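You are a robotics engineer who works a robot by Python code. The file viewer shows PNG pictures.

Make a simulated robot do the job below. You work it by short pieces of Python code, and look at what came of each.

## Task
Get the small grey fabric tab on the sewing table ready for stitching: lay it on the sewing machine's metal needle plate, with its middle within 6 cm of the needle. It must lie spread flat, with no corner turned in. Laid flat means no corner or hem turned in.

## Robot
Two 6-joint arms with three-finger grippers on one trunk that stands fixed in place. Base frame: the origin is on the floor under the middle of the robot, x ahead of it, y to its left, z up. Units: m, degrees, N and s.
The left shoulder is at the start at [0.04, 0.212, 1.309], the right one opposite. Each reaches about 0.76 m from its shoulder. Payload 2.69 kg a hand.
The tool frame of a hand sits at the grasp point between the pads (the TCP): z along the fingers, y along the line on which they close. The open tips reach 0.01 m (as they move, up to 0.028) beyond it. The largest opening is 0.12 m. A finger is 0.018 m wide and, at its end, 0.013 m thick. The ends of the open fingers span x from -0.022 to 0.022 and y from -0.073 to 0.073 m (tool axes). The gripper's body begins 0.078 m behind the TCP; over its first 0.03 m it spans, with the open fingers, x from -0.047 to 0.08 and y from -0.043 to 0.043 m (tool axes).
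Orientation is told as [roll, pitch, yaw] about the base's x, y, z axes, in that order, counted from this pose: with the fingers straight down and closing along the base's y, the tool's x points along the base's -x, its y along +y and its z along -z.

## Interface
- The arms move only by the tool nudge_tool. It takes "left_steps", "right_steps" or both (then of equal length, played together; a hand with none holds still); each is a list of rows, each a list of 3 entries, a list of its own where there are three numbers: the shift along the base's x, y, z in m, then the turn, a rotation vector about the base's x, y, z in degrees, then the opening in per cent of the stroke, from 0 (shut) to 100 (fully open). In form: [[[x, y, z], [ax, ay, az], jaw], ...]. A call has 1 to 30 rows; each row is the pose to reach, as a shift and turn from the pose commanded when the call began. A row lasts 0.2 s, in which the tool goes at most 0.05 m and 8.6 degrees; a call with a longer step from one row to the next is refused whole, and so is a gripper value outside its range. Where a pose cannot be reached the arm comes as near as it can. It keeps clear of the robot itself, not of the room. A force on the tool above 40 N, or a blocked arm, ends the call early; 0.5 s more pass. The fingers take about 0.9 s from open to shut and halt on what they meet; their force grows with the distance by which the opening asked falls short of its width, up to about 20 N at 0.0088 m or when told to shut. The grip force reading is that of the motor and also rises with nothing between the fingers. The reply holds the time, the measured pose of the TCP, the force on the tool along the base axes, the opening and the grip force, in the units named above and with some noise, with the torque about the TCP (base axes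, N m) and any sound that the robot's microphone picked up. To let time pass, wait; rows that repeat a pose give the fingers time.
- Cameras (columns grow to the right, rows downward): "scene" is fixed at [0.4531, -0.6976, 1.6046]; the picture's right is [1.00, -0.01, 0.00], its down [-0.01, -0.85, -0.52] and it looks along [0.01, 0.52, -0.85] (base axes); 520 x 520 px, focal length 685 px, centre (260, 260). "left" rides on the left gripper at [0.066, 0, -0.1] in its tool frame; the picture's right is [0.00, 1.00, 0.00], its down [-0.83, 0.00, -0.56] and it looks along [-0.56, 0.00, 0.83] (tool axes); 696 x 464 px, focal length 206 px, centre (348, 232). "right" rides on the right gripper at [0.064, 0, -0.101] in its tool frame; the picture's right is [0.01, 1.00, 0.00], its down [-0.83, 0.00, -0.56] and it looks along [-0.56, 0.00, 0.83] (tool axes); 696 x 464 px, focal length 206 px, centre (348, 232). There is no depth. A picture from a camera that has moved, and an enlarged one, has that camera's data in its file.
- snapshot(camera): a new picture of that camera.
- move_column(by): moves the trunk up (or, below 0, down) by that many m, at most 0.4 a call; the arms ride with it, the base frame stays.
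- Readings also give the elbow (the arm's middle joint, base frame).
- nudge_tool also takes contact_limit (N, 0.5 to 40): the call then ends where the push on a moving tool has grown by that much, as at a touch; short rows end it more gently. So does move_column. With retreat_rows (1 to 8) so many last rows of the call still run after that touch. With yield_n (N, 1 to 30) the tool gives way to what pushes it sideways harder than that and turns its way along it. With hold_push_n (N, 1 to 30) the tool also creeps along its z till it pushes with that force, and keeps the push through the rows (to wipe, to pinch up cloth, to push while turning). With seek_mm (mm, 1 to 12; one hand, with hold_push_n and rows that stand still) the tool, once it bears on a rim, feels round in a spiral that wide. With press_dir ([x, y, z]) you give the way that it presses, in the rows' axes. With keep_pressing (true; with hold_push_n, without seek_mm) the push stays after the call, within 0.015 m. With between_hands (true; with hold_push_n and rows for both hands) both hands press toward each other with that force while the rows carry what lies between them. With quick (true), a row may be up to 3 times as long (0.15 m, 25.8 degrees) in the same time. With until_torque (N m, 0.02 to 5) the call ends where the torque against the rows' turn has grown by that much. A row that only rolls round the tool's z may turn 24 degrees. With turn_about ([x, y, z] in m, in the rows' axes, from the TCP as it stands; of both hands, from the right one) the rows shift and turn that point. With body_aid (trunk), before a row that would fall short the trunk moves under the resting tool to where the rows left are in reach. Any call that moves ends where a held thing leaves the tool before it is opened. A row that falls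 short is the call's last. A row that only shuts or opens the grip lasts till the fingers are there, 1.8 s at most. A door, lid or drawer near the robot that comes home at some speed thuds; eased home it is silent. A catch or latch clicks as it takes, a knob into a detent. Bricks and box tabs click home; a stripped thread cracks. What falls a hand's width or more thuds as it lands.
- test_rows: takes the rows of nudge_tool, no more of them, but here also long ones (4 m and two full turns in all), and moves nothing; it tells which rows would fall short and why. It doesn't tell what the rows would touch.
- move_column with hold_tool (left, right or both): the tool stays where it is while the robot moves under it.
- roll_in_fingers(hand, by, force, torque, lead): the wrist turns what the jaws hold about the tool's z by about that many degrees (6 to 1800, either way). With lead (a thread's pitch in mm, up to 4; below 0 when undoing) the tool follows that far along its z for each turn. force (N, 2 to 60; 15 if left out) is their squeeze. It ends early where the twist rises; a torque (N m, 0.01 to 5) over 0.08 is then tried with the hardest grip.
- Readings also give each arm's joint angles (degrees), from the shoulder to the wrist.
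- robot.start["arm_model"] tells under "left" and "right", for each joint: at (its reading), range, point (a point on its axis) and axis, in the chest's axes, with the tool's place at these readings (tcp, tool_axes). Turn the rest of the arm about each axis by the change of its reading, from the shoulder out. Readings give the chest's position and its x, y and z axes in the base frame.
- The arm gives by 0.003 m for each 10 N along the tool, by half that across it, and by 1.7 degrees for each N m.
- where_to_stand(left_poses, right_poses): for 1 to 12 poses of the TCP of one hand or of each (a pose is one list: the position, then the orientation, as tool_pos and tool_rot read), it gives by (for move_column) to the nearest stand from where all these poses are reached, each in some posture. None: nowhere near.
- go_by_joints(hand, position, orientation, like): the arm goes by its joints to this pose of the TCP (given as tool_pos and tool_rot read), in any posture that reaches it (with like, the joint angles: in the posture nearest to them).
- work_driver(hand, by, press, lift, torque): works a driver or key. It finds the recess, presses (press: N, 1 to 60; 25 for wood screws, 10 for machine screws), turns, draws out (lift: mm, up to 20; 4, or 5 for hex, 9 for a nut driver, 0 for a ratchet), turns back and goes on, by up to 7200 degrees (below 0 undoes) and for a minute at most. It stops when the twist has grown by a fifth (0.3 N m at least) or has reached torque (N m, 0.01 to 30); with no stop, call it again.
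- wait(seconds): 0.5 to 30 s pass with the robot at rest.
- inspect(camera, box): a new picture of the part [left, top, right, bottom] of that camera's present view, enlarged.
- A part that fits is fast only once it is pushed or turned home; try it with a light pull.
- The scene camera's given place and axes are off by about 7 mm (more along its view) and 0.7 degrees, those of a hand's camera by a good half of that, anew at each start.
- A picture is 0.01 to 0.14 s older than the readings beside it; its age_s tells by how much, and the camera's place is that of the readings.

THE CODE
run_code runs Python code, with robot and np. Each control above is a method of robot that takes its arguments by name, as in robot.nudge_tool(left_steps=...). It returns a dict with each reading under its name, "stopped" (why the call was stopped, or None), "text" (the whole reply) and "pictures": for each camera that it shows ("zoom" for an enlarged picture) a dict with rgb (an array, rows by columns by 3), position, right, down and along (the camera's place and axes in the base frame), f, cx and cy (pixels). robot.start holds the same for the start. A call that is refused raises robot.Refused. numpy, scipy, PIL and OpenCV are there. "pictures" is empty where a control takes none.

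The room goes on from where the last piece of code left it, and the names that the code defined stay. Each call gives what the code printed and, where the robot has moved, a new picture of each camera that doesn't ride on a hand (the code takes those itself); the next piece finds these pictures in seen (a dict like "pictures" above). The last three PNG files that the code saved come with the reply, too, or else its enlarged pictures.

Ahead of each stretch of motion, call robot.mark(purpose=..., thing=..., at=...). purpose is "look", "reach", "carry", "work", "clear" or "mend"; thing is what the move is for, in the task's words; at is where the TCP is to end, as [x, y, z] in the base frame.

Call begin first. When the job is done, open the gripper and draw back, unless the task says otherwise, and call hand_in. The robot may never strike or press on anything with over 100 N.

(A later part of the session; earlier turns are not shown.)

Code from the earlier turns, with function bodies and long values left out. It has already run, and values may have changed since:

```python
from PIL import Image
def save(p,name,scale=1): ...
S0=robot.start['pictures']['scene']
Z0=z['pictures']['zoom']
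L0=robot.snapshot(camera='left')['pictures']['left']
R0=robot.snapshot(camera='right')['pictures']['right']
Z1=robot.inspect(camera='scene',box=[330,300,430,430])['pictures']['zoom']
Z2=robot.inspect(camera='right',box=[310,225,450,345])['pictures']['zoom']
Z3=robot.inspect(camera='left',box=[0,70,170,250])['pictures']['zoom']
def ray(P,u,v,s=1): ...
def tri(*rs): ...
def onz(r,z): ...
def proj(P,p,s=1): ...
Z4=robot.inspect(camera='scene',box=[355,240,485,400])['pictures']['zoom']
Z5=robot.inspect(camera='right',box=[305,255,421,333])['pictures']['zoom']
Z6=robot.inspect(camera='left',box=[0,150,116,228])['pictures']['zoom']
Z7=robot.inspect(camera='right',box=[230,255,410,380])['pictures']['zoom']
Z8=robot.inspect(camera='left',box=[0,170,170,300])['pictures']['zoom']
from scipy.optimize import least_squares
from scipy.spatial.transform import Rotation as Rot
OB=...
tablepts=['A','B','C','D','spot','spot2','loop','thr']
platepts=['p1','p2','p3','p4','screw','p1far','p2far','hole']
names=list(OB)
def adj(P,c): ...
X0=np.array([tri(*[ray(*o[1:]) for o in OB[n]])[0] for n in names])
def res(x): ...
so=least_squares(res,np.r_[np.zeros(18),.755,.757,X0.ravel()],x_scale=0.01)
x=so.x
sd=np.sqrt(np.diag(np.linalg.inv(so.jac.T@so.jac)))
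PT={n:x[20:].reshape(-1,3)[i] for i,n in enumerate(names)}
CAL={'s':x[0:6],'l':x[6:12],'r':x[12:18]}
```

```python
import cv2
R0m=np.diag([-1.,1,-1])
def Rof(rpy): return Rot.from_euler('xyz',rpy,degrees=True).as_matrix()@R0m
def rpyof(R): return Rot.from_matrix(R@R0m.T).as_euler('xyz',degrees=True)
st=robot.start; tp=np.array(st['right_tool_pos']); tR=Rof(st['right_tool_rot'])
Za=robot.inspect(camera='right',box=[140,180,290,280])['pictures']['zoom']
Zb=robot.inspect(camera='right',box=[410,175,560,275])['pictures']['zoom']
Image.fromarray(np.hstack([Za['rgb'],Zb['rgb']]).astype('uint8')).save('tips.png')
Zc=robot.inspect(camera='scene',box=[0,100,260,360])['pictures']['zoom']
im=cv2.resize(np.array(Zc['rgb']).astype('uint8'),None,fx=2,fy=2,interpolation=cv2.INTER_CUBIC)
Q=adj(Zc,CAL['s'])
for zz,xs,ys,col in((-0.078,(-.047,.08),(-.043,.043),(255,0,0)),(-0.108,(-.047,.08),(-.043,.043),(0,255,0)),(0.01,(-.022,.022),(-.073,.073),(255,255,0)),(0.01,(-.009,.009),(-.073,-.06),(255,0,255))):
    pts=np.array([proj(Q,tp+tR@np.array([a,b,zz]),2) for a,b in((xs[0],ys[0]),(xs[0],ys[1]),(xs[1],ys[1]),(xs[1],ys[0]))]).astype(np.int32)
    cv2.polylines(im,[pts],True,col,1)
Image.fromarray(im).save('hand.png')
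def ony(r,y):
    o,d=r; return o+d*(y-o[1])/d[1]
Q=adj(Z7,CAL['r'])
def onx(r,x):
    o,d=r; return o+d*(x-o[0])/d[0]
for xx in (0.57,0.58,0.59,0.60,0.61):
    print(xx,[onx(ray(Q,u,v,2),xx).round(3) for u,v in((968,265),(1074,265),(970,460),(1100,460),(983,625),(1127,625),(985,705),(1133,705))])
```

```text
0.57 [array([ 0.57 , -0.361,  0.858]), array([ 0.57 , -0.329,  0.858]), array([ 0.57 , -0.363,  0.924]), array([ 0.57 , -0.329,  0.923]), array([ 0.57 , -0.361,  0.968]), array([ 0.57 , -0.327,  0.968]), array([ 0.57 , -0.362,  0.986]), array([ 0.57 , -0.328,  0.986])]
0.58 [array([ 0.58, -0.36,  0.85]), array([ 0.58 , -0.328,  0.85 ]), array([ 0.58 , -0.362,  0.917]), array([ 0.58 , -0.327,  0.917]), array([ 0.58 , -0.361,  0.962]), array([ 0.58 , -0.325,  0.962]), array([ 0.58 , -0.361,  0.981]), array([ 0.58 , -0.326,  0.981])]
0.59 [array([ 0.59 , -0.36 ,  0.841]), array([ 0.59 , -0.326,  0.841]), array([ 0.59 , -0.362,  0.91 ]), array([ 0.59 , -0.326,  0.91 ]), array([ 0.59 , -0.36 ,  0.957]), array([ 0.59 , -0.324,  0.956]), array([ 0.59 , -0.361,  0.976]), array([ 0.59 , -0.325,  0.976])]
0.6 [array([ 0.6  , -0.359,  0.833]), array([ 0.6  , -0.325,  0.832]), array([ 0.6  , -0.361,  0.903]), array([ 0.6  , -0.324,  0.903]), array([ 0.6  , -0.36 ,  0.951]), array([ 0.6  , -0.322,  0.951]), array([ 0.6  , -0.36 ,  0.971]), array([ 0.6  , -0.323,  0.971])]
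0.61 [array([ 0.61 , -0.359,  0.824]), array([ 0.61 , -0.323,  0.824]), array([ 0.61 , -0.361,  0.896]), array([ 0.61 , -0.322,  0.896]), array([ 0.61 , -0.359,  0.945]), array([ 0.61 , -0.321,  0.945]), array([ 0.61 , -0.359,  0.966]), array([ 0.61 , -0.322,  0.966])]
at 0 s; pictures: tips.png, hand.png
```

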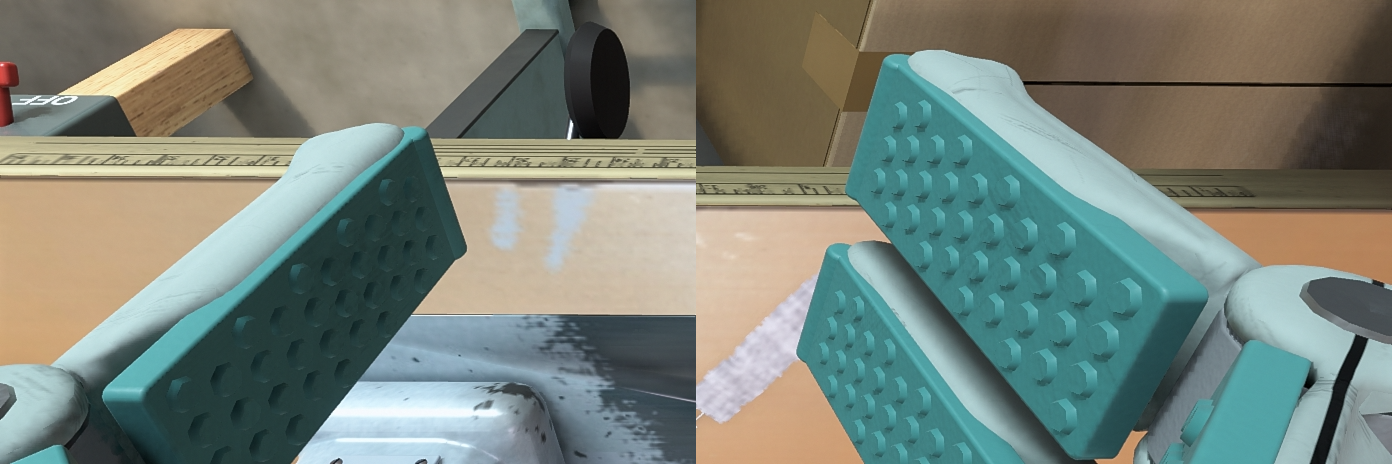

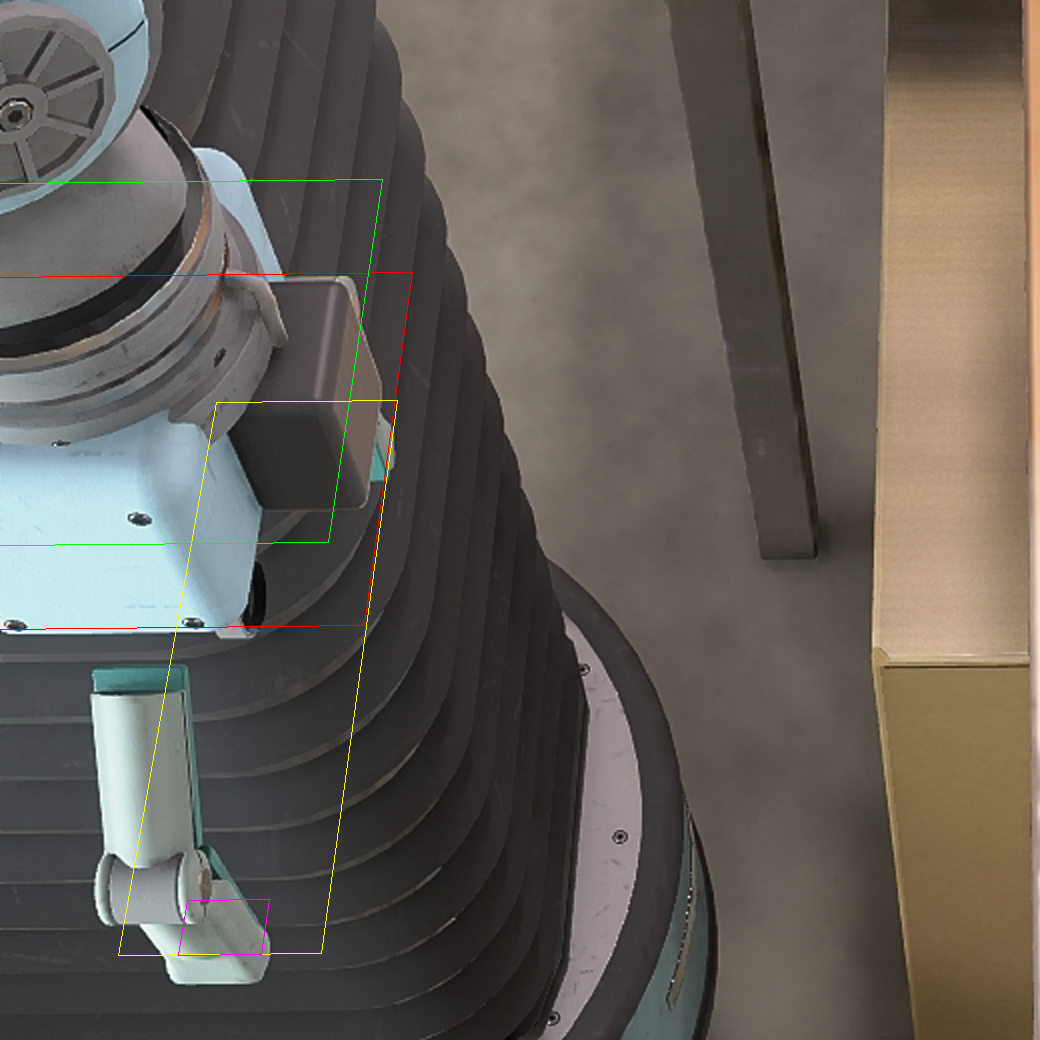

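```python
AM=robot.start['arm_model']['right']
def fk(q,cz):
    R=np.eye(3);t=np.zeros(3);pts=[]
    for i in range(7):
        a=np.array(AM['axis'][i]);p=np.array(AM['point'][i]); pts.append(R@p+t+[0,0,cz])
        if np.linalg.norm(a)<.5: continue
        Ri=Rot.from_rotvec(a/np.linalg.norm(a)*np.radians(q[i]-AM['at'][i])).as_matrix()
        t=t+R@(p-Ri@p);R=R@Ri
    return R@np.array(AM['tcp'])+t+[0,0,cz],R@np.array(AM['tool_axes']).T,pts
idx=[0,1,3,4,5,6]; lo=np.array(AM['range'])[idx,0];hi=np.array(AM['range'])[idx,1]
def ik(p,R,cz,q0):
    def f(v):
        q=np.zeros(7);q[idx]=v;a,b,_=fk(q,cz)
        return np.r_[a-p,0.2*Rot.from_matrix(b@R.T).as_rotvec()]
    s=least_squares(f,np.clip(np.array(q0)[idx],lo+.01,hi-.01),bounds=(lo,hi));q=np.zeros(7);q[idx]=s.x
    return q,np.linalg.norm(s.fun)
for nm,P,u,v,yy in(('s1',Za,422,128,-.06),('s2',Za,466,252,-.06),('d1',Zb,888-696,55,.06),('d2',Zb,847-696,192,.06),('d3',Zb,831-696,244,.06),('d4',Zb,797-696,356,.06)):
    o,d=ray(P,u,v); print(nm,ony((tR.T@(o-tp),tR.T@d),yy).round(4))
PHI=7.3; TH=45.5; CM=np.array([0.0155,0,0.017])
def Rh(yaw,th=None,roll=0):
    return Rot.from_euler('z',yaw,degrees=True).as_matrix()@Rot.from_euler('x',roll,degrees=True).as_matrix()@Rot.from_euler('y',-(TH if th is None else th),degrees=True).as_matrix()@R0m@Rot.from_euler('z',PHI,degrees=True).as_matrix()
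print(Rh(0)@np.array([.013,.101,0]))
tabc=(PT['A']+PT['B']+PT['C']+PT['D'])/4; ax=(PT['A']+PT['B']-PT['C']-PT['D'])/2
yaw0=np.degrees(np.arctan2(-ax[0],ax[1])); print(tabc,yaw0,np.linalg.norm(ax))
for dz in(-0.12,-0.16,-0.2):
    cz=1.3093+dz; q=np.array(AM['at']); print('dz',dz)
    p0=tp+[0,0,dz]; R1=Rh(yaw0); p1=tabc+[0,0,.05]-R1@CM
    rv=Rot.from_matrix(R1@tR.T).as_rotvec()
    for s in np.linspace(0,1,7):
        q,e=ik(p0+(p1-p0)*s,Rot.from_rotvec(rv*s).as_matrix()@tR,cz,q); print(' ',q.round(0),round(e,4))
    for c,yw in((tabc,yaw0),([.55,-.22,.752],30),([.56,-.28,.752],15),([.57,-.357,.752],5),([.6,-.357,.752],0)):
        R=Rh(yw); q,e=ik(np.array(c)-R@CM,R,cz,q); pts=fk(q,cz)[2]; print(yw,q.round(0),round(e,4),pts[3].round(3),pts[5].round(3))
```

```text
s1 [ 0.0172 -0.06   -0.0078]
s2 [ 0.0009 -0.06   -0.0077]
d1 [0.0193 0.06   0.0158]
d2 [-0.0007  0.06    0.016 ]
d3 [-0.0094  0.06    0.0161]
d4 [-0.0305  0.06    0.0164]
[-4.28271576e-05  1.01833179e-01 -4.35812322e-05]
[ 0.53096047 -0.17629764  0.75210484] 56.821312136164764 0.1239458789075821
dz -0.12
  [ -4.  90.   0. 127.  88. -87.  37.] 0.0
  [  12.   60.    0.  125.   72. -109.   26.] 0.0
  [  15.   46.    0.  121.   61. -109.   12.] 0.0
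  [  17.   35.    0.  114.   54. -104.   -3.] 0.0
  [ 20.  27.   0. 104.  50. -97. -18.] 0.0
  [ 24.  20.   0.  90.  49. -88. -35.] 0.0
  [ 30.  14.   0.  70.  52. -79. -54.] 0.0
56.821312136164764 [ 31.  13.   0.  58.  53. -71. -64.] 0.0 [ 0.209 -0.277  0.958] [ 0.446 -0.31   0.929]
30 [ 22.  13.   0.  72.  40. -58. -34.] 0.0 [ 0.174 -0.278  0.936] [ 0.414 -0.301  0.929]
15 [ 22.  16.   0.  72.  33. -52. -18.] 0.0 [ 0.169 -0.295  0.938] [ 0.407 -0.323  0.929]
5 [ 25.  22.   0.  64.  35. -47. -13.] 0.0 [ 0.178 -0.323  0.955] [ 0.412 -0.373  0.929]
0 [ 32.  19.   0.  53.  28. -43.  -9.] 0.0 [ 0.21  -0.306  0.969] [ 0.441 -0.359  0.929]
dz -0.16
  [ -4.  90.   0. 127.  88. -87.  37.] 0.0
  [  13.   60.    0.  125.   73. -110.   27.] 0.0
  [  17.   47.    0.  121.   63. -111.   14.] 0.0
  [  20.   36.    0.  115.   56. -107.   -0.] 0.0
  [  23.   28.    0.  106.   52. -101.  -15.] 0.0
  [ 26.  21.   0.  94.  50. -93. -30.] 0.0
  [ 32.  15.   0.  77.  52. -85. -48.] 0.0
56.821312136164764 [ 30.  14.   0.  68.  52. -77. -56.] 0.0 [ 0.207 -0.283  0.918] [ 0.446 -0.31   0.929]
30 [ 23.  14.   0.  81.  38. -65. -28.] 0.0 [ 0.176 -0.285  0.899] [ 0.414 -0.301  0.929]
15 [ 22.  18.   0.  81.  32. -60. -13.] 0.0 [ 0.169 -0.303  0.901] [ 0.407 -0.323  0.929]
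5 [ 24.  24.   0.  73.  33. -54.  -7.] 0.0 [ 0.175 -0.333  0.918] [ 0.412 -0.373  0.929]
0 [ 31.  20.   0.  64.  25. -52.  -4.] 0.0 [ 0.205 -0.314  0.928] [ 0.441 -0.359  0.929]
dz -0.2
  [ -4.  90.   0. 127.  88. -87.  37.] 0.0
  [  15.   60.    0.  125.   74. -111.   27.] 0.0
  [  20.   47.    0.  122.   65. -113.   15.] 0.0
  [  23.   37.    0.  116.   58. -110.    2.] 0.0
  [  26.   29.    0.  108.   54. -105.  -12.] 0.0
  [ 29.  22.   0.  97.  52. -98. -26.] 0.0
  [ 34.  16.   0.  83.  53. -90. -42.] 0.0
56.821312136164764 [ 31.  15.   0.  76.  52. -83. -49.] 0.0 [ 0.211 -0.288  0.882] [ 0.446 -0.31   0.929]
30 [ 25.  16.   0.  87.  38. -72. -23.] 0.0 [ 0.182 -0.291  0.864] [ 0.414 -0.301  0.929]
15 [ 24.  20.   0.  88.  31. -67.  -9.] 0.0 [ 0.175 -0.31   0.867] [ 0.407 -0.323  0.929]
5 [ 26.  26.   0.  80.  33. -62.  -3.] 0.0 [ 0.178 -0.343  0.885] [ 0.412 -0.373  0.929]
0 [ 32.  22.   0.  72.  25. -60.  -0.] 0.0 [ 0.207 -0.322  0.893] [ 0.441 -0.359  0.929]
at 0 s; pictures: none, as the robot has not moved
```

```python
Zd=robot.inspect(camera='left',box=[160,180,310,280])['pictures']['zoom']
Ze=robot.inspect(camera='left',box=[410,170,560,270])['pictures']['zoom']
Image.fromarray(np.hstack([Zd['rgb'],Ze['rgb']]).astype('uint8')).save('tipsL.png')
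Zf=robot.inspect(camera='scene',box=[0,265,90,355])['pictures']['zoom']
Zg=robot.inspect(camera='scene',box=[270,205,360,295])['pictures']['zoom']
Image.fromarray(np.hstack([Zf['rgb'],Zg['rgb']]).astype('uint8')).save('tipS.png')
```

```text
at 0 s; pictures: tipsL.png, tipS.png
```

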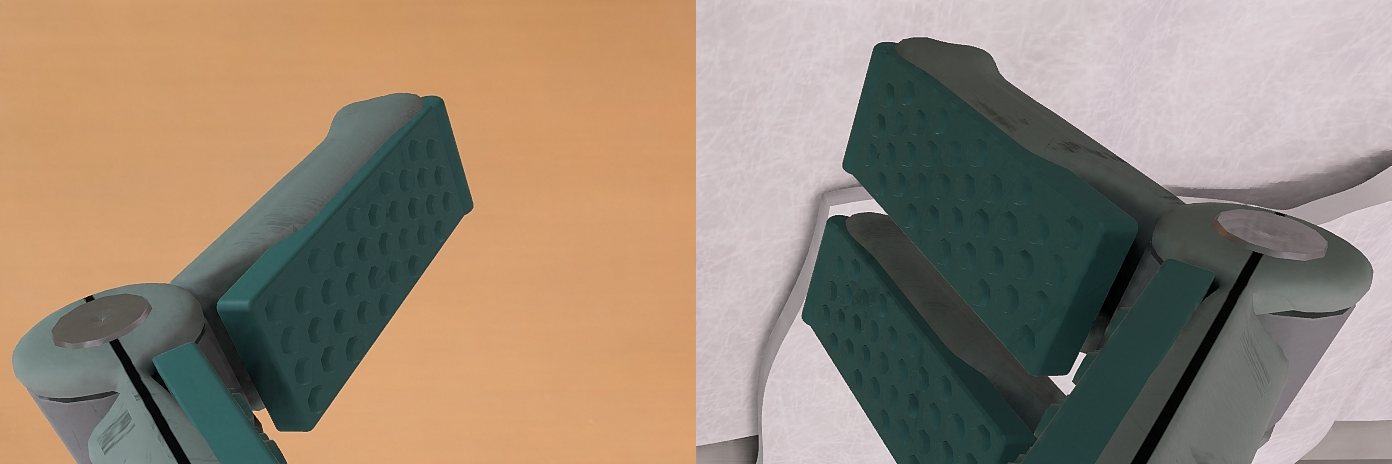

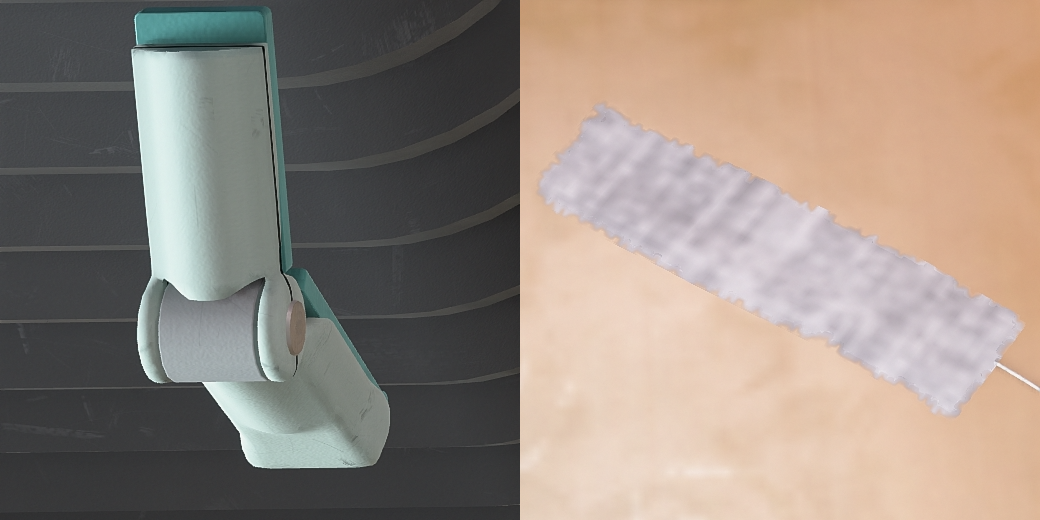

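```python
lp=np.array(st['left_tool_pos']); lR=Rof(st['left_tool_rot'])
zt=0.0095;hw=0.0605
KN=[('r',Za,424,128,(.0085,-hw,zt)),('r',Za,467,252,(-.0085,-hw,zt)),('r',Zb,886-696,55,(.0215,hw,zt)),('r',Zb,846-696,192,(.0045,hw,zt)),('r',Zb,830-696,244,(-.0045,hw,zt)),('r',Zb,797-696,356,(-.0215,hw,zt)),
('l',Zd,441,97,(.0085,-hw,zt)),('l',Zd,473,209,(-.0085,-hw,zt)),('l',Ze,876-696,43,(.0215,hw,zt)),('l',Ze,842-696,168,(.0045,hw,zt)),('l',Ze,830-696,217,(-.0045,hw,zt)),('l',Ze,802-696,319,(-.0215,hw,zt)),
('s',Zf,313,467,(0,-.073,zt))]
def res2(x):
    r=list(res(x)); C={'s':x[0:6],'l':x[6:12],'r':x[12:18]}
    for c,P,u,v,pt in KN:
        w=(lp+lR@pt) if c=='l' else (tp+tR@pt)
        r+=list((proj(adj(P,C[c]),w)-[u,v])/P['f']*np.linalg.norm(w-P['position'])/0.001)
    return np.array(r)
so=least_squares(res2,x,x_scale=0.01,loss='soft_l1')
x=so.x; print(so.cost, x[:18].reshape(3,6).round(4), x[18:20]); print(so.fun[-26:].round(1)); print(np.abs(so.fun).max())
PT={n:x[20:].reshape(-1,3)[i] for i,n in enumerate(names)}
for i,n in enumerate(names): print(n,PT[n].round(4))
CAL={'s':x[0:6],'l':x[6:12],'r':x[12:18]}
Q=adj(Zg,CAL['s'])
print([onz(ray(Q,u-520,v),x[18]).round(4) for u,v in((600,102),(535,192),(955,420),(1026,320))])
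```

```text
37.87911951316475 [[-0.0006 -0.      0.0056 -0.007   0.0048  0.002 ]
 [ 0.0011 -0.0005  0.0132  0.001  -0.0012 -0.0066]
 [ 0.002   0.0059 -0.0052  0.0051  0.001   0.0039]] [0.75974744 0.75944582]
[ 0.3  0.6 -0.3 -0.7 -0.   0.6  0.2 -0.5 -0.1  0.7  0.3 -0.9 -0.1  0.7
 -0.4 -0.4  0.   0.6  0.3 -0.4 -0.1  0.6  0.2 -0.5  0.   0.2]
13.21766164285668
A [ 0.489  -0.1229  0.7595]
B [ 0.4727 -0.1509  0.7603]
C [ 0.5732 -0.2174  0.7601]
D [ 0.5945 -0.191   0.7598]
p1 [ 0.5866 -0.2759  0.7597]
p2 [ 0.5863 -0.3369  0.7592]
p3 [ 0.5861 -0.3633  0.7591]
p4 [ 0.5844 -0.428   0.7595]
screw [ 0.5918 -0.3501  0.7594]
p1far [ 0.6505 -0.2758  0.7596]
p2far [ 0.6501 -0.3364  0.7597]
toeL [ 0.6039 -0.3454  0.7774]
toeR [ 0.6039 -0.3575  0.7775]
hole [ 0.6167 -0.3519  0.7594]
knob1 [ 0.5753 -0.3666  0.9145]
knob2 [ 0.5811 -0.367   0.8875]
thr [ 0.5978 -0.2048  0.7599]
spot [ 0.6658 -0.218   0.7589]
chalk [0.6468 0.175  0.7643]
spot2 [0.5719 0.097  0.7601]
loop [0.4889 0.2317 0.7592]
covTopR [ 0.5803 -0.3522  0.986 ]
covTopL [ 0.5809 -0.3217  0.9854]
hook [ 0.5796 -0.3696  0.927 ]
hookend [ 0.5795 -0.3468  0.927 ]
guide [ 0.5909 -0.4185  0.927 ]
takeup [ 0.5772 -0.359   0.9693]
[array([ 0.4893, -0.123 ,  0.7597]), array([ 0.4719, -0.1505,  0.7597]), array([ 0.5742, -0.2185,  0.7597]), array([ 0.594 , -0.19  ,  0.7597])]
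at 0 s; pictures: none, as the robot has not moved
```

```python
def brief(r):
    print({k:r[k] for k in('stopped','time_s','right_tool_pos','right_tool_rot','right_wrist_force','right_torque','right_grip_width','right_gripper_force','right_joint angles','chest position') if k in r})
tabc=np.array([0.5324,-0.1705,0.760]); yaw0=56.9
R1=Rh(yaw0); p1=tabc+[0,0,.025]-R1@CM
robot.mark(purpose='reach',thing='small grey fabric tab',at=(tabc-R1@CM).round(4).tolist())
r=robot.move_column(by=-0.12); brief(r)
p0=np.array(r['right_tool_pos']); Rs=Rof(r['right_tool_rot'])
rv=Rot.from_matrix(R1@Rs.T).as_rotvec(degrees=True)
N=15; rows=[]
for i in range(1,N+1):
    u=i/N; s=u*u*(3-2*u)
    d=(p1-p0)*s; d[2]=(p1-p0)[2]*s**1.7
    rows.append([d.tolist(),(rv*s).tolist(),100-20*min(1,s*1.3)])
t=robot.test_rows(right_steps=rows); print(t['text'])
print({k:v for k,v in t.items() if k not in('pictures','text')})
```

```text
{'stopped': None, 'time_s': 2.0, 'right_tool_pos': [0.2737, -0.3829, 0.9541], 'right_tool_rot': [0.0, -0.1, 0.0], 'right_wrist_force': [-0.1, 0.2, -0.3], 'right_torque': [-0.02, -0.03, 0.0], 'right_grip_width': 0.1199, 'right_gripper_force': 0.0, 'right_joint angles': [-5.4, 93.2, 0.0, 127.4, 89.2, -83.8, 37.6], 'chest position': [0.0012, -0.0004, 1.1875]}
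right hand would fall short: row 8, 9, 10, 11, 12, 13, 14, 15 (row 8: joint 4 at its end (1 is at the shoulder); short by 0.021 m and 4.0 degrees; another posture of the arm reaches the last pose; with body_aid the robot looks for a place from which the rows are in reach)
{'stopped': None, 'right hand would fall short': 'row 8, 9, 10, 11, 12, 13, 14, 15 (row 8: joint 4 at its end (1 is at the shoulder); short by 0.021 m and 4.0 degrees; another posture of the arm reaches the last pose; with body_aid the robot looks for a place from which the rows are in reach)'}
at 2 s; pictures: scene
```

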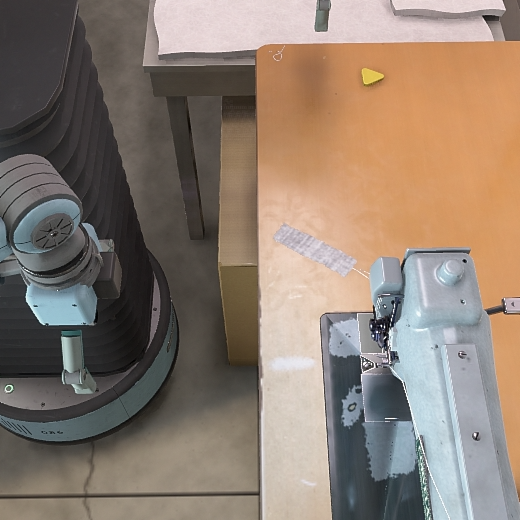

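```python
cz=r['chest position'][2]
def mk(pz,pr,px=1,N=15):
    rows=[]
    for i in range(1,N+1):
        u=i/N; s=u*u*(3-2*u)
        d=(p1-p0)*s; d[2]=(p1-p0)[2]*s**pz; d[0]=(p1-p0)[0]*(1-(1-s)**px)
        rows.append([d.tolist(),(rv*s**pr).tolist(),100-20*min(1,s*1.3)])
    return rows
for pz,pr,px in((1.7,1,1),(1,1,1),(1,1,1.4),(1.2,1.3,1.3),(1,1.5,1.5)):
    rows=mk(pz,pr,px); q=np.array(r['right_joint angles']); qs=[]
    for d,a,j in rows:
        q,e=ik(p0+d,Rot.from_rotvec(a,degrees=True).as_matrix()@Rs,cz,q); qs.append(q)
    qs=np.array(qs); print(pz,pr,px,qs.min(0).round(0),qs.max(0).round(0)); print(robot.test_rows(right_steps=rows)['text'])
```

```text
1.7 1 1 [-66.  96.   0. 101.  60. -80.   4.] [ -8. 147.   0. 127. 123.  34.  65.]
right hand would fall short: row 8, 9, 10, 11, 12, 13, 14, 15 (row 8: joint 4 at its end (1 is at the shoulder); short by 0.021 m and 4.0 degrees; another posture of the arm reaches the last pose; with body_aid the robot looks for a place from which the rows are in reach)
1 1 1 [-66.  96.   0. 101.  87. -79.  13.] [ -8. 147.   0. 127. 114.  34.  37.]
right hand would fall short: row 8, 9, 10, 11, 12, 13, 14, 15 (row 8: joint 2 at its end (1 is at the shoulder); short by 0.012 m and 2.0 degrees; another posture of the arm reaches the last pose; with body_aid the robot looks for a place from which the rows are in reach)
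1 1 1.4 [-66.  99.   0.  99.  67. -76. -34.] [-10. 147.   0. 127. 164.  34.  58.]
right hand would fall short: row 7, 8, 9, 10, 11, 12, 13, 14, 15 (row 7: joint 2, 4 at its end (1 is at the shoulder); short by 0.014 m and 2.0 degrees; another posture of the arm reaches the last pose; with body_aid the robot looks for a place from which the rows are in reach)
1.2 1.3 1.3 [-66. 101.   0.  99.  54. -74. -24.] [-11. 147.   0. 127. 159.  34.  75.]
right hand would fall short: row 7, 8, 9, 10, 11, 12, 13, 14, 15 (row 7: joint 2 at its end (1 is at the shoulder); short by 0.028 m and 4.0 degrees; another posture of the arm reaches the last pose; with body_aid the robot looks for a place from which the rows are in reach)
1 1.5 1.5 [-66. 103.   0.  98.  51. -72. -27.] [-13. 147.   0. 127. 164.  34.  80.]
right hand would fall short: row 6, 7, 8, 9, 10, 11, 12, 13, 14, 15 (row 6: joint 2 at its end (1 is at the shoulder); short by 0.021 m and 2.0 degrees; another posture of the arm reaches the last pose; with body_aid the robot looks for a place from which the rows are in reach)
at 2 s; pictures: scene
```

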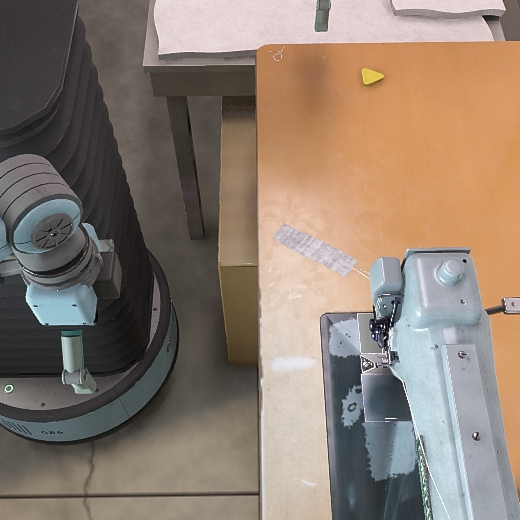

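```python
q0=np.array(r['right_joint angles'])
p1=tabc+[0,0,.08]-R1@CM
q1,e=ik(p1,R1,cz,[31,13,0,62,53,-73,-60]); print(q1.round(1),e,p1,rpyof(R1))
for s in np.linspace(0,1,11):
    p,R,pts=fk(q0+(q1-q0)*s,cz); print(round(s,1),p.round(3),rpyof(R).round(0),'fing',(p+R@[0,-.075,.01]).round(3),'wrist',pts[5].round(3),'elb',pts[3].round(3))
```

```text
[ 32.1  14.4   0.   77.3  51.4 -84.5 -47.8] 1.5113797054670367e-14 [ 0.53331307 -0.17270582  0.86288123] [  7.36757434 -45.02937026  46.54254889]
0.0 [ 0.274 -0.382  0.955] [-0. -0.  0.] fing [ 0.274 -0.457  0.945] wrist [ 0.274 -0.382  1.175] elb [ 0.069 -0.505  1.201]
0.1 [ 0.306 -0.384  0.947] [ 4. -6.  3.] fing [ 0.312 -0.458  0.932] wrist [ 0.283 -0.4    1.165] elb [ 0.067 -0.504  1.163]
0.2 [ 0.337 -0.385  0.938] [  7. -12.   6.] fing [ 0.348 -0.457  0.92 ] wrist [ 0.294 -0.415  1.152] elb [ 0.07  -0.498  1.125]
0.3 [ 0.366 -0.382  0.927] [  9. -18.   8.] fing [ 0.383 -0.453  0.907] wrist [ 0.306 -0.425  1.135] elb [ 0.078 -0.487  1.089]
0.4 [ 0.394 -0.375  0.916] [ 10. -23.  11.] fing [ 0.417 -0.444  0.894] wrist [ 0.32  -0.431  1.116] elb [ 0.09  -0.47   1.055]
0.5 [ 0.421 -0.362  0.903] [ 11. -27.  15.] fing [ 0.45  -0.428  0.881] wrist [ 0.336 -0.429  1.095] elb [ 0.107 -0.448  1.026]
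0.6 [ 0.447 -0.341  0.89 ] [ 12. -31.  19.] fing [ 0.482 -0.404  0.868] wrist [ 0.355 -0.42   1.074] elb [ 0.126 -0.422  1.001]
0.7 [ 0.472 -0.311  0.878] [ 12. -35.  24.] fing [ 0.514 -0.371  0.857] wrist [ 0.377 -0.404  1.054] elb [ 0.148 -0.392  0.982]
0.8 [ 0.496 -0.273  0.868] [ 12. -39.  30.] fing [ 0.545 -0.328  0.849] wrist [ 0.4   -0.379  1.037] elb [ 0.171 -0.359  0.969]
0.9 [ 0.517 -0.227  0.863] [ 10. -42.  37.] fing [ 0.572 -0.275  0.846] wrist [ 0.424 -0.345  1.024] elb [ 0.193 -0.323  0.962]
1.0 [ 0.533 -0.173  0.863] [  7. -45.  47.] fing [ 0.596 -0.213  0.849] wrist [ 0.447 -0.304  1.017] elb [ 0.214 -0.285  0.962]
at 2 s; pictures: none, as the robot has not moved
```

```python
p1=tabc+[-0.04,0,.08]-R1@CM
q1,e=ik(p1,R1,cz,q1); print(q1.round(1))
r=robot.go_by_joints(hand='right',position=p1.tolist(),orientation=rpyof(R1).tolist(),like=q1.tolist()); brief(r)
cmdp=p1.copy(); cmdR=R1.copy()
def rows_of(poses):
    return [[(np.array(p)-cmdp).tolist(),Rot.from_matrix(R@cmdR.T).as_rotvec(degrees=True).tolist(),float(j)] for p,R,j in poses]
if r['stopped'] is None and np.linalg.norm(np.array(r['right_tool_pos'])-p1)<0.005:
    p2=tabc+[0,0,.02]-R1@CM
    poses=[(p1+(p2-p1)*[1-(1-s)**1.5,s,s],R1,100-20*min(1,1.5*s)) for s in(0.15,0.45,0.75,0.93,1)]
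    r=robot.nudge_tool(right_steps=rows_of(poses)); brief(r); cmdp=p2.copy()
    print(r['pictures'].keys())
    H1=robot.snapshot(camera='right')['pictures']['right']; save(H1,'h1.png',2); rH1=r
    Zs=robot.inspect(camera='scene',box=[230,170,430,370])['pictures']['zoom']; save(Zs,'zs.png',2)
```

```text
[ 24.   16.9   0.   90.5  53.6 -86.2 -42.4]
{'stopped': None, 'time_s': 4.3, 'right_tool_pos': [0.4933, -0.1729, 0.862], 'right_tool_rot': [7.0, -44.9, 46.8], 'right_wrist_force': [0.7, -0.2, 0.4], 'right_torque': [-0.01, 0.04, -0.03], 'right_grip_width': 0.1199, 'right_gripper_force': 0.0, 'right_joint angles': [23.9, 16.7, 0.0, 91.2, 53.2, -86.5, -42.0], 'chest position': [0.0015, -0.0003, 1.1871]}
{'stopped': None, 'time_s': 5.7, 'right_tool_pos': [0.5336, -0.1734, 0.8029], 'right_tool_rot': [7.6, -45.0, 46.6], 'right_wrist_force': [-1.2, -0.5, -0.1], 'right_torque': [0.01, 0.01, 0.0], 'right_grip_width': 0.0958, 'right_gripper_force': 0.1, 'right_joint angles': [30.5, 12.9, 0.0, 66.2, 51.8, -76.1, -57.5], 'chest position': [0.0014, -0.0004, 1.1871]}
dict_keys([])
at 6 s; pictures: scene, h1.png, zs.png
```

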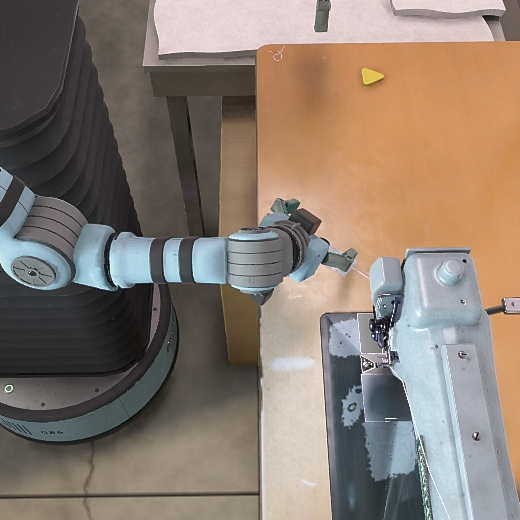

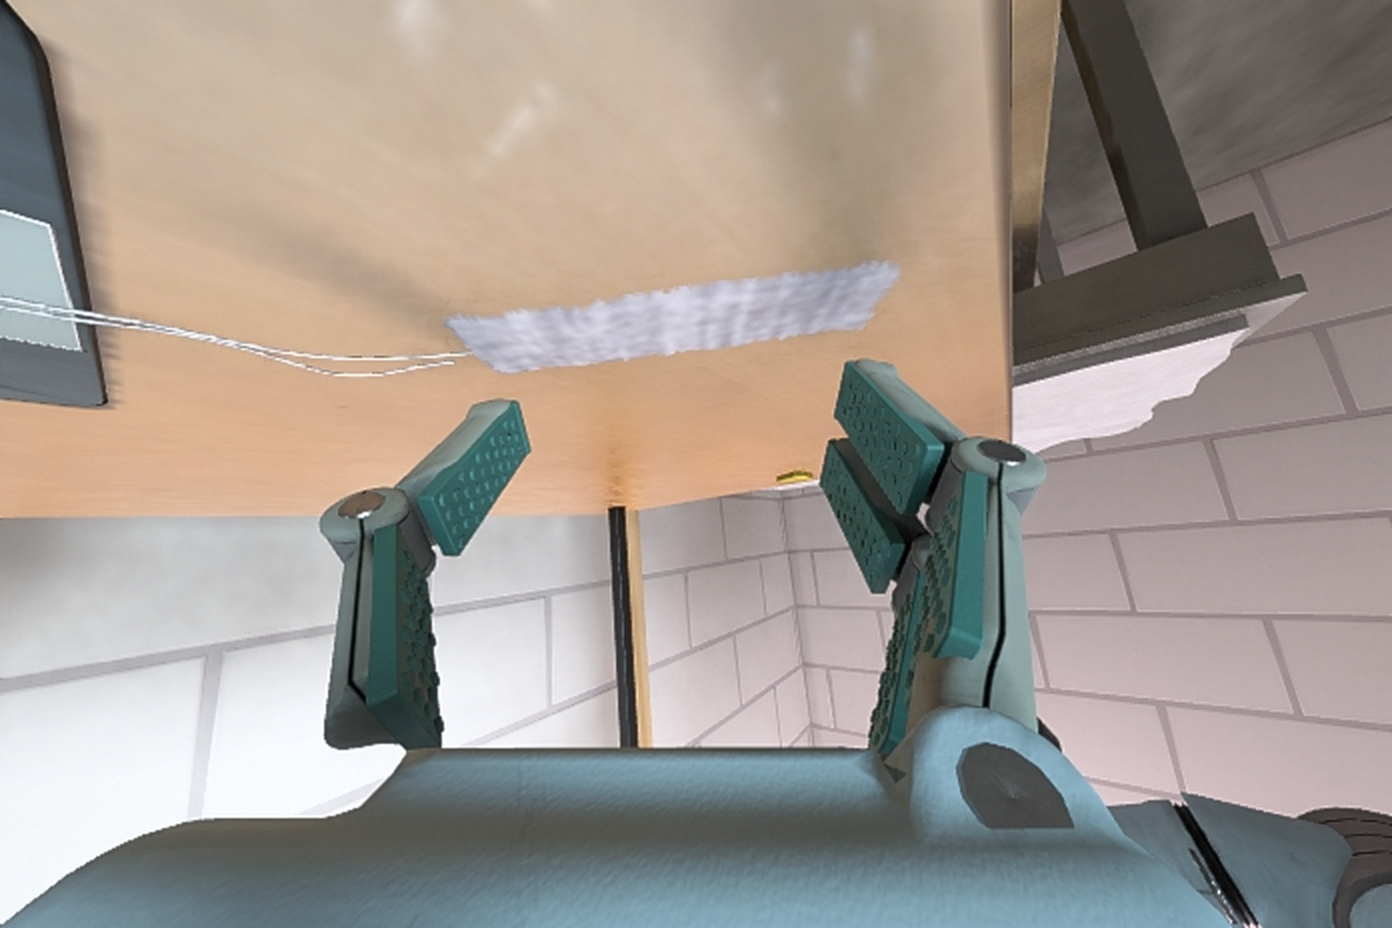

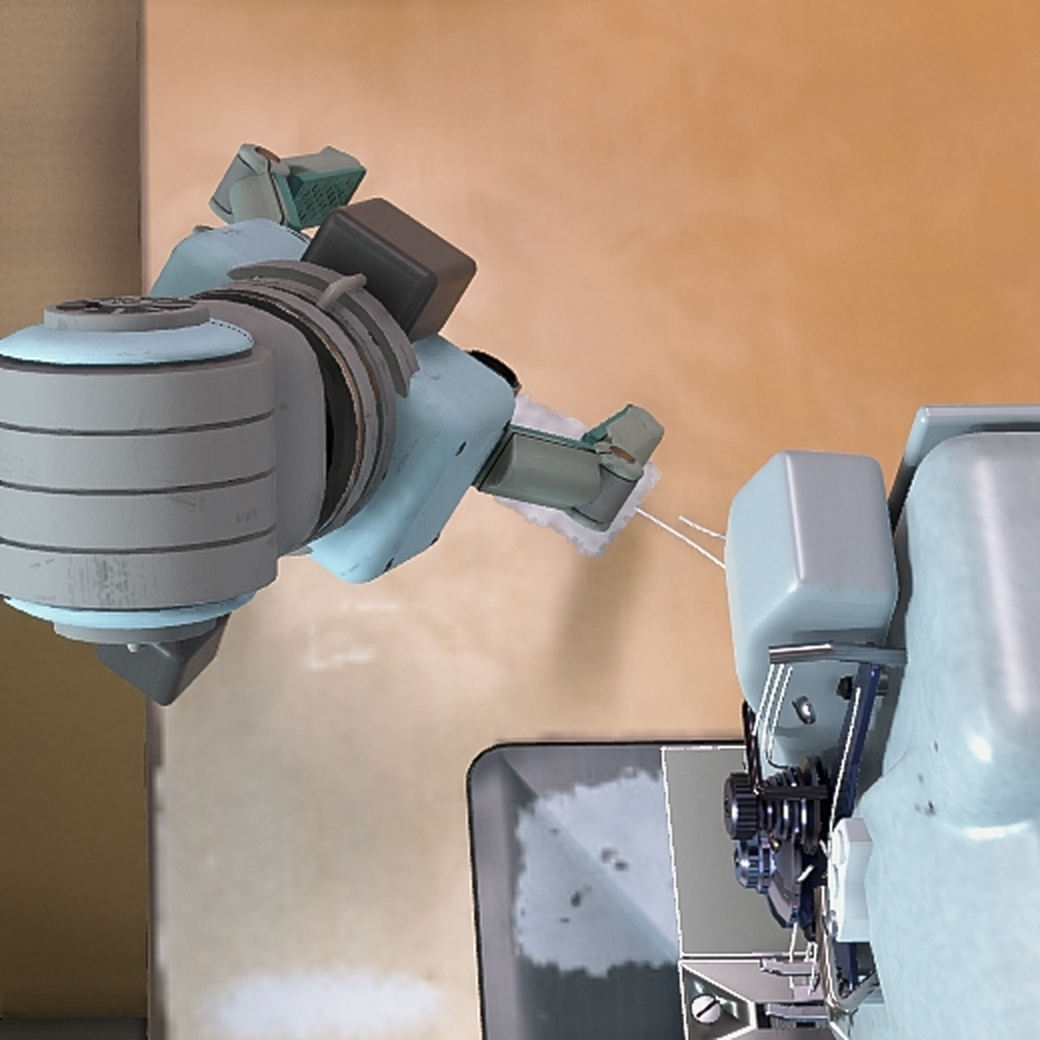

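```python
calT=np.r_[tR.T@CAL['r'][:3],tR.T@CAL['r'][3:]]
camR0=np.array([R0['right'],R0['down'],R0['along']]).T
def toolR_of(P): return np.array([P['right'],P['down'],P['along']]).T@camR0.T@tR
def adjr(P):
    R=toolR_of(P); return adj(P,np.r_[R@calT[:3],R@calT[3:]])
Q=adjr(H1)
for n,(u,v) in dict(A=(862,328),B=(903,260),C=(443,319),D=(498,375),p1=(50,223),p1far=(81,351)).items():
    print(n,onz(ray(Q,u,v,2),0.7605).round(4),PT[n].round(4), tri(ray(Q,u,v,2),*[ray(adj(o[1],CAL[o[0]]),*o[2:]) for o in OB[n]]))
p=np.array(r['right_tool_pos']);R=Rof(r['right_tool_rot'])
for u,v,yy in((518,401,-.0485),(848,361,.0485)):
    o,d=ray(Q,u,v,2); t=ony((R.T@(o-p),R.T@d),yy); print(t.round(4),(p+R@t).round(4))
Zh=robot.inspect(camera='right',box=[0,85,116,215])['pictures']['zoom']; save(Zh,'zh.png',2)
Zi=robot.inspect(camera='right',box=[200,110,480,240])['pictures']['zoom']; save(Zi,'zi.png',2)
print(Q['position'])
```

```text
A [ 0.4896 -0.1206  0.7605] [ 0.489  -0.1229  0.7595] (array([ 0.4895, -0.123 ,  0.7603]), [0.0012, 0.0015, 0.0009])
B [ 0.4713 -0.1496  0.7605] [ 0.4727 -0.1509  0.7603] (array([ 0.4723, -0.1496,  0.7613]), [0.0012, 0.0008, 0.0006])
C [ 0.5737 -0.2164  0.7605] [ 0.5732 -0.2174  0.7601] (array([ 0.5733, -0.2171,  0.7602]), [0.0007, 0.001, 0.0005, 0.001])
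D [ 0.5985 -0.1885  0.7605] [ 0.5945 -0.191   0.7598] (array([ 0.5941, -0.1908,  0.7613]), [0.0013, 0.0007, 0.0012, 0.0012])
p1 [ 0.5864 -0.2752  0.7605] [ 0.5866 -0.2759  0.7597] (array([ 0.5866, -0.2757,  0.76  ]), [0.0006, 0.0004, 0.0001, 0.0002])
p1far [ 0.6521 -0.2753  0.7605] [ 0.6505 -0.2758  0.7596] (array([ 0.6504, -0.2754,  0.7604]), [0.0007, 0.0004, 0.0006])
[ 0.0069 -0.0485  0.0225] [ 0.5769 -0.1932  0.7777]
[0.024  0.0485 0.013 ] [ 0.4889 -0.1482  0.7814]
[ 0.46119747 -0.25905574  0.82631779]
at 6 s; pictures: zh.png, zi.png
```

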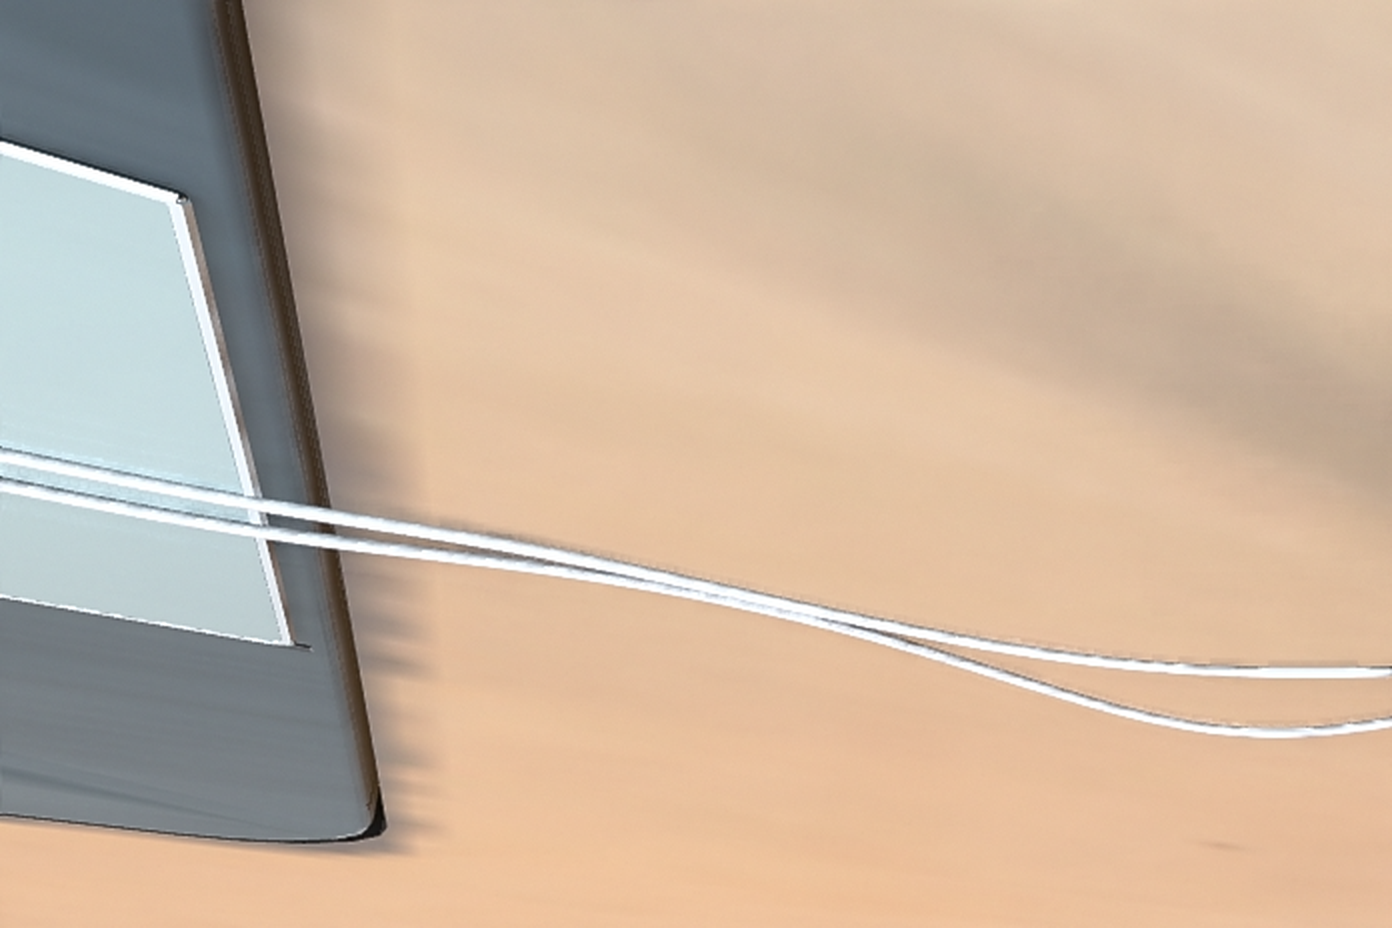

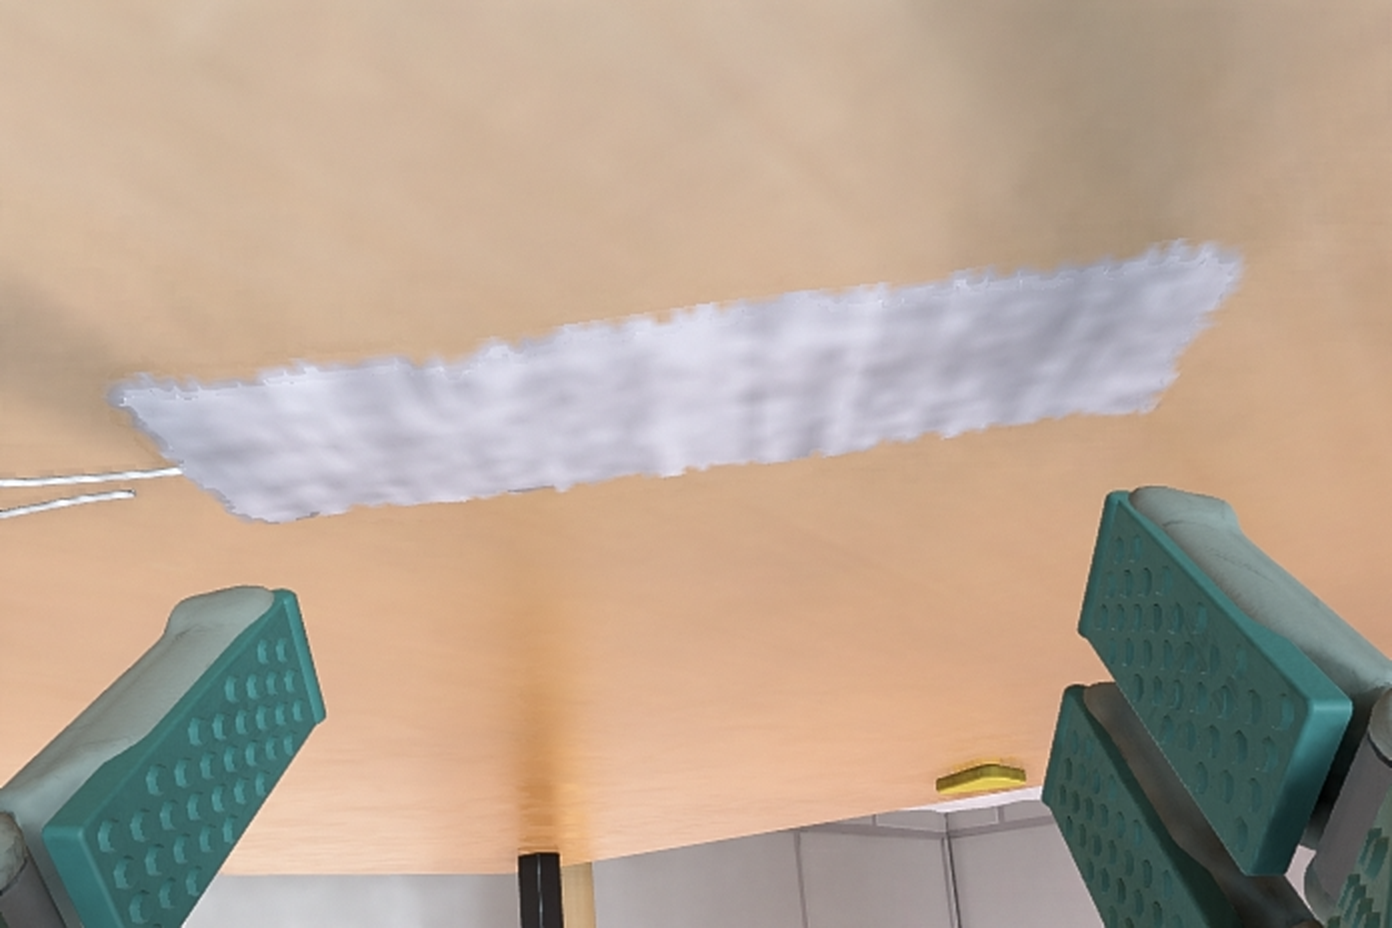

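```python
for u,v,xx in((518,401,.0085),(848,361,.0215)):
    o,d=ray(Q,u,v,2); t=onx((R.T@(o-p),R.T@d),xx); print(t.round(4),(p+R@t).round(4))
print(R.T@(H1['position']-p), tR.T@(R0['position']-tp))
CM=np.array([0.0155,0.001,0.0185])
fwd=np.array([np.cos(np.radians(yaw0)),np.sin(np.radians(yaw0)),0])
c0=tabc-0.002*fwd
hs=[.015,.010,.006,.004,.003]+list(np.arange(.0025,-.0051,-.0005))
poses=[(c0+[0,0,h]-R1@CM,R1,80) for h in hs]
r=robot.nudge_tool(right_steps=rows_of(poses),contact_limit=2.5); print(r['text'])
p=np.array(r['right_tool_pos']);R=Rof(r['right_tool_rot']); print(p+R@CM)
Zi=robot.inspect(camera='right',box=[200,130,480,260])['pictures']['zoom']; save(Zi,'zi.png',2)
```

```text
[ 0.0085 -0.0469  0.0191] [ 0.5737 -0.1951  0.7791]
[0.0215 0.0512 0.0199] [ 0.4907 -0.1411  0.7785]
[ 0.06463512  0.00062244 -0.10093623] [ 0.06442467 -0.0015     -0.1005126 ]
time_s: 7.9
left_tool_pos: [0.5521, 0.2135, 0.9004]
left_tool_rot: [-0.1, 0.0, -0.1]
left_wrist_force: [0.1, 0.7, 0.1]
left_torque: [0.02, -0.02, 0.0]
left_grip_width: 0.1201
left_gripper_force: 0.1
left_joint angles: [63.5, 0.0, 0.0, 42.6, 0.0, -106.1, -0.1]
left_elbow: [0.3155, 0.2102, 1.083]
right_tool_pos: [0.5324, -0.1755, 0.7859]
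right_tool_rot: [7.2, -45.0, 46.7]
right_wrist_force: [0.7, 0.6, 0.3]
right_torque: [-0.01, -0.05, 0.01]
right_grip_width: 0.0958
right_gripper_force: 0.6
right_joint angles: [30.3, 12.8, 0.0, 62.5, 52.4, -73.4, -60.6]
right_elbow: [0.2077, -0.2767, 0.9527]
right joints allow a turn about the tool's z of: [230.0, -110.0]
trunk travel left (down, up): [-0.314, 0.183]
chest position: [0.0013, -0.0003, 1.1871]
chest axes: [[1.0, 0.0, -0.0001], [0.0, 1.0, 0.0], [0.0001, 0.0, 1.0]]
stopped in row 9 (right hand): the force on the tool changed by as much as was asked; the commanded pose now lies on the row's line, as far along as the tool got
[ 0.53131382 -0.17182514  0.76205014]
at 8 s; pictures: scene, zi.png
```

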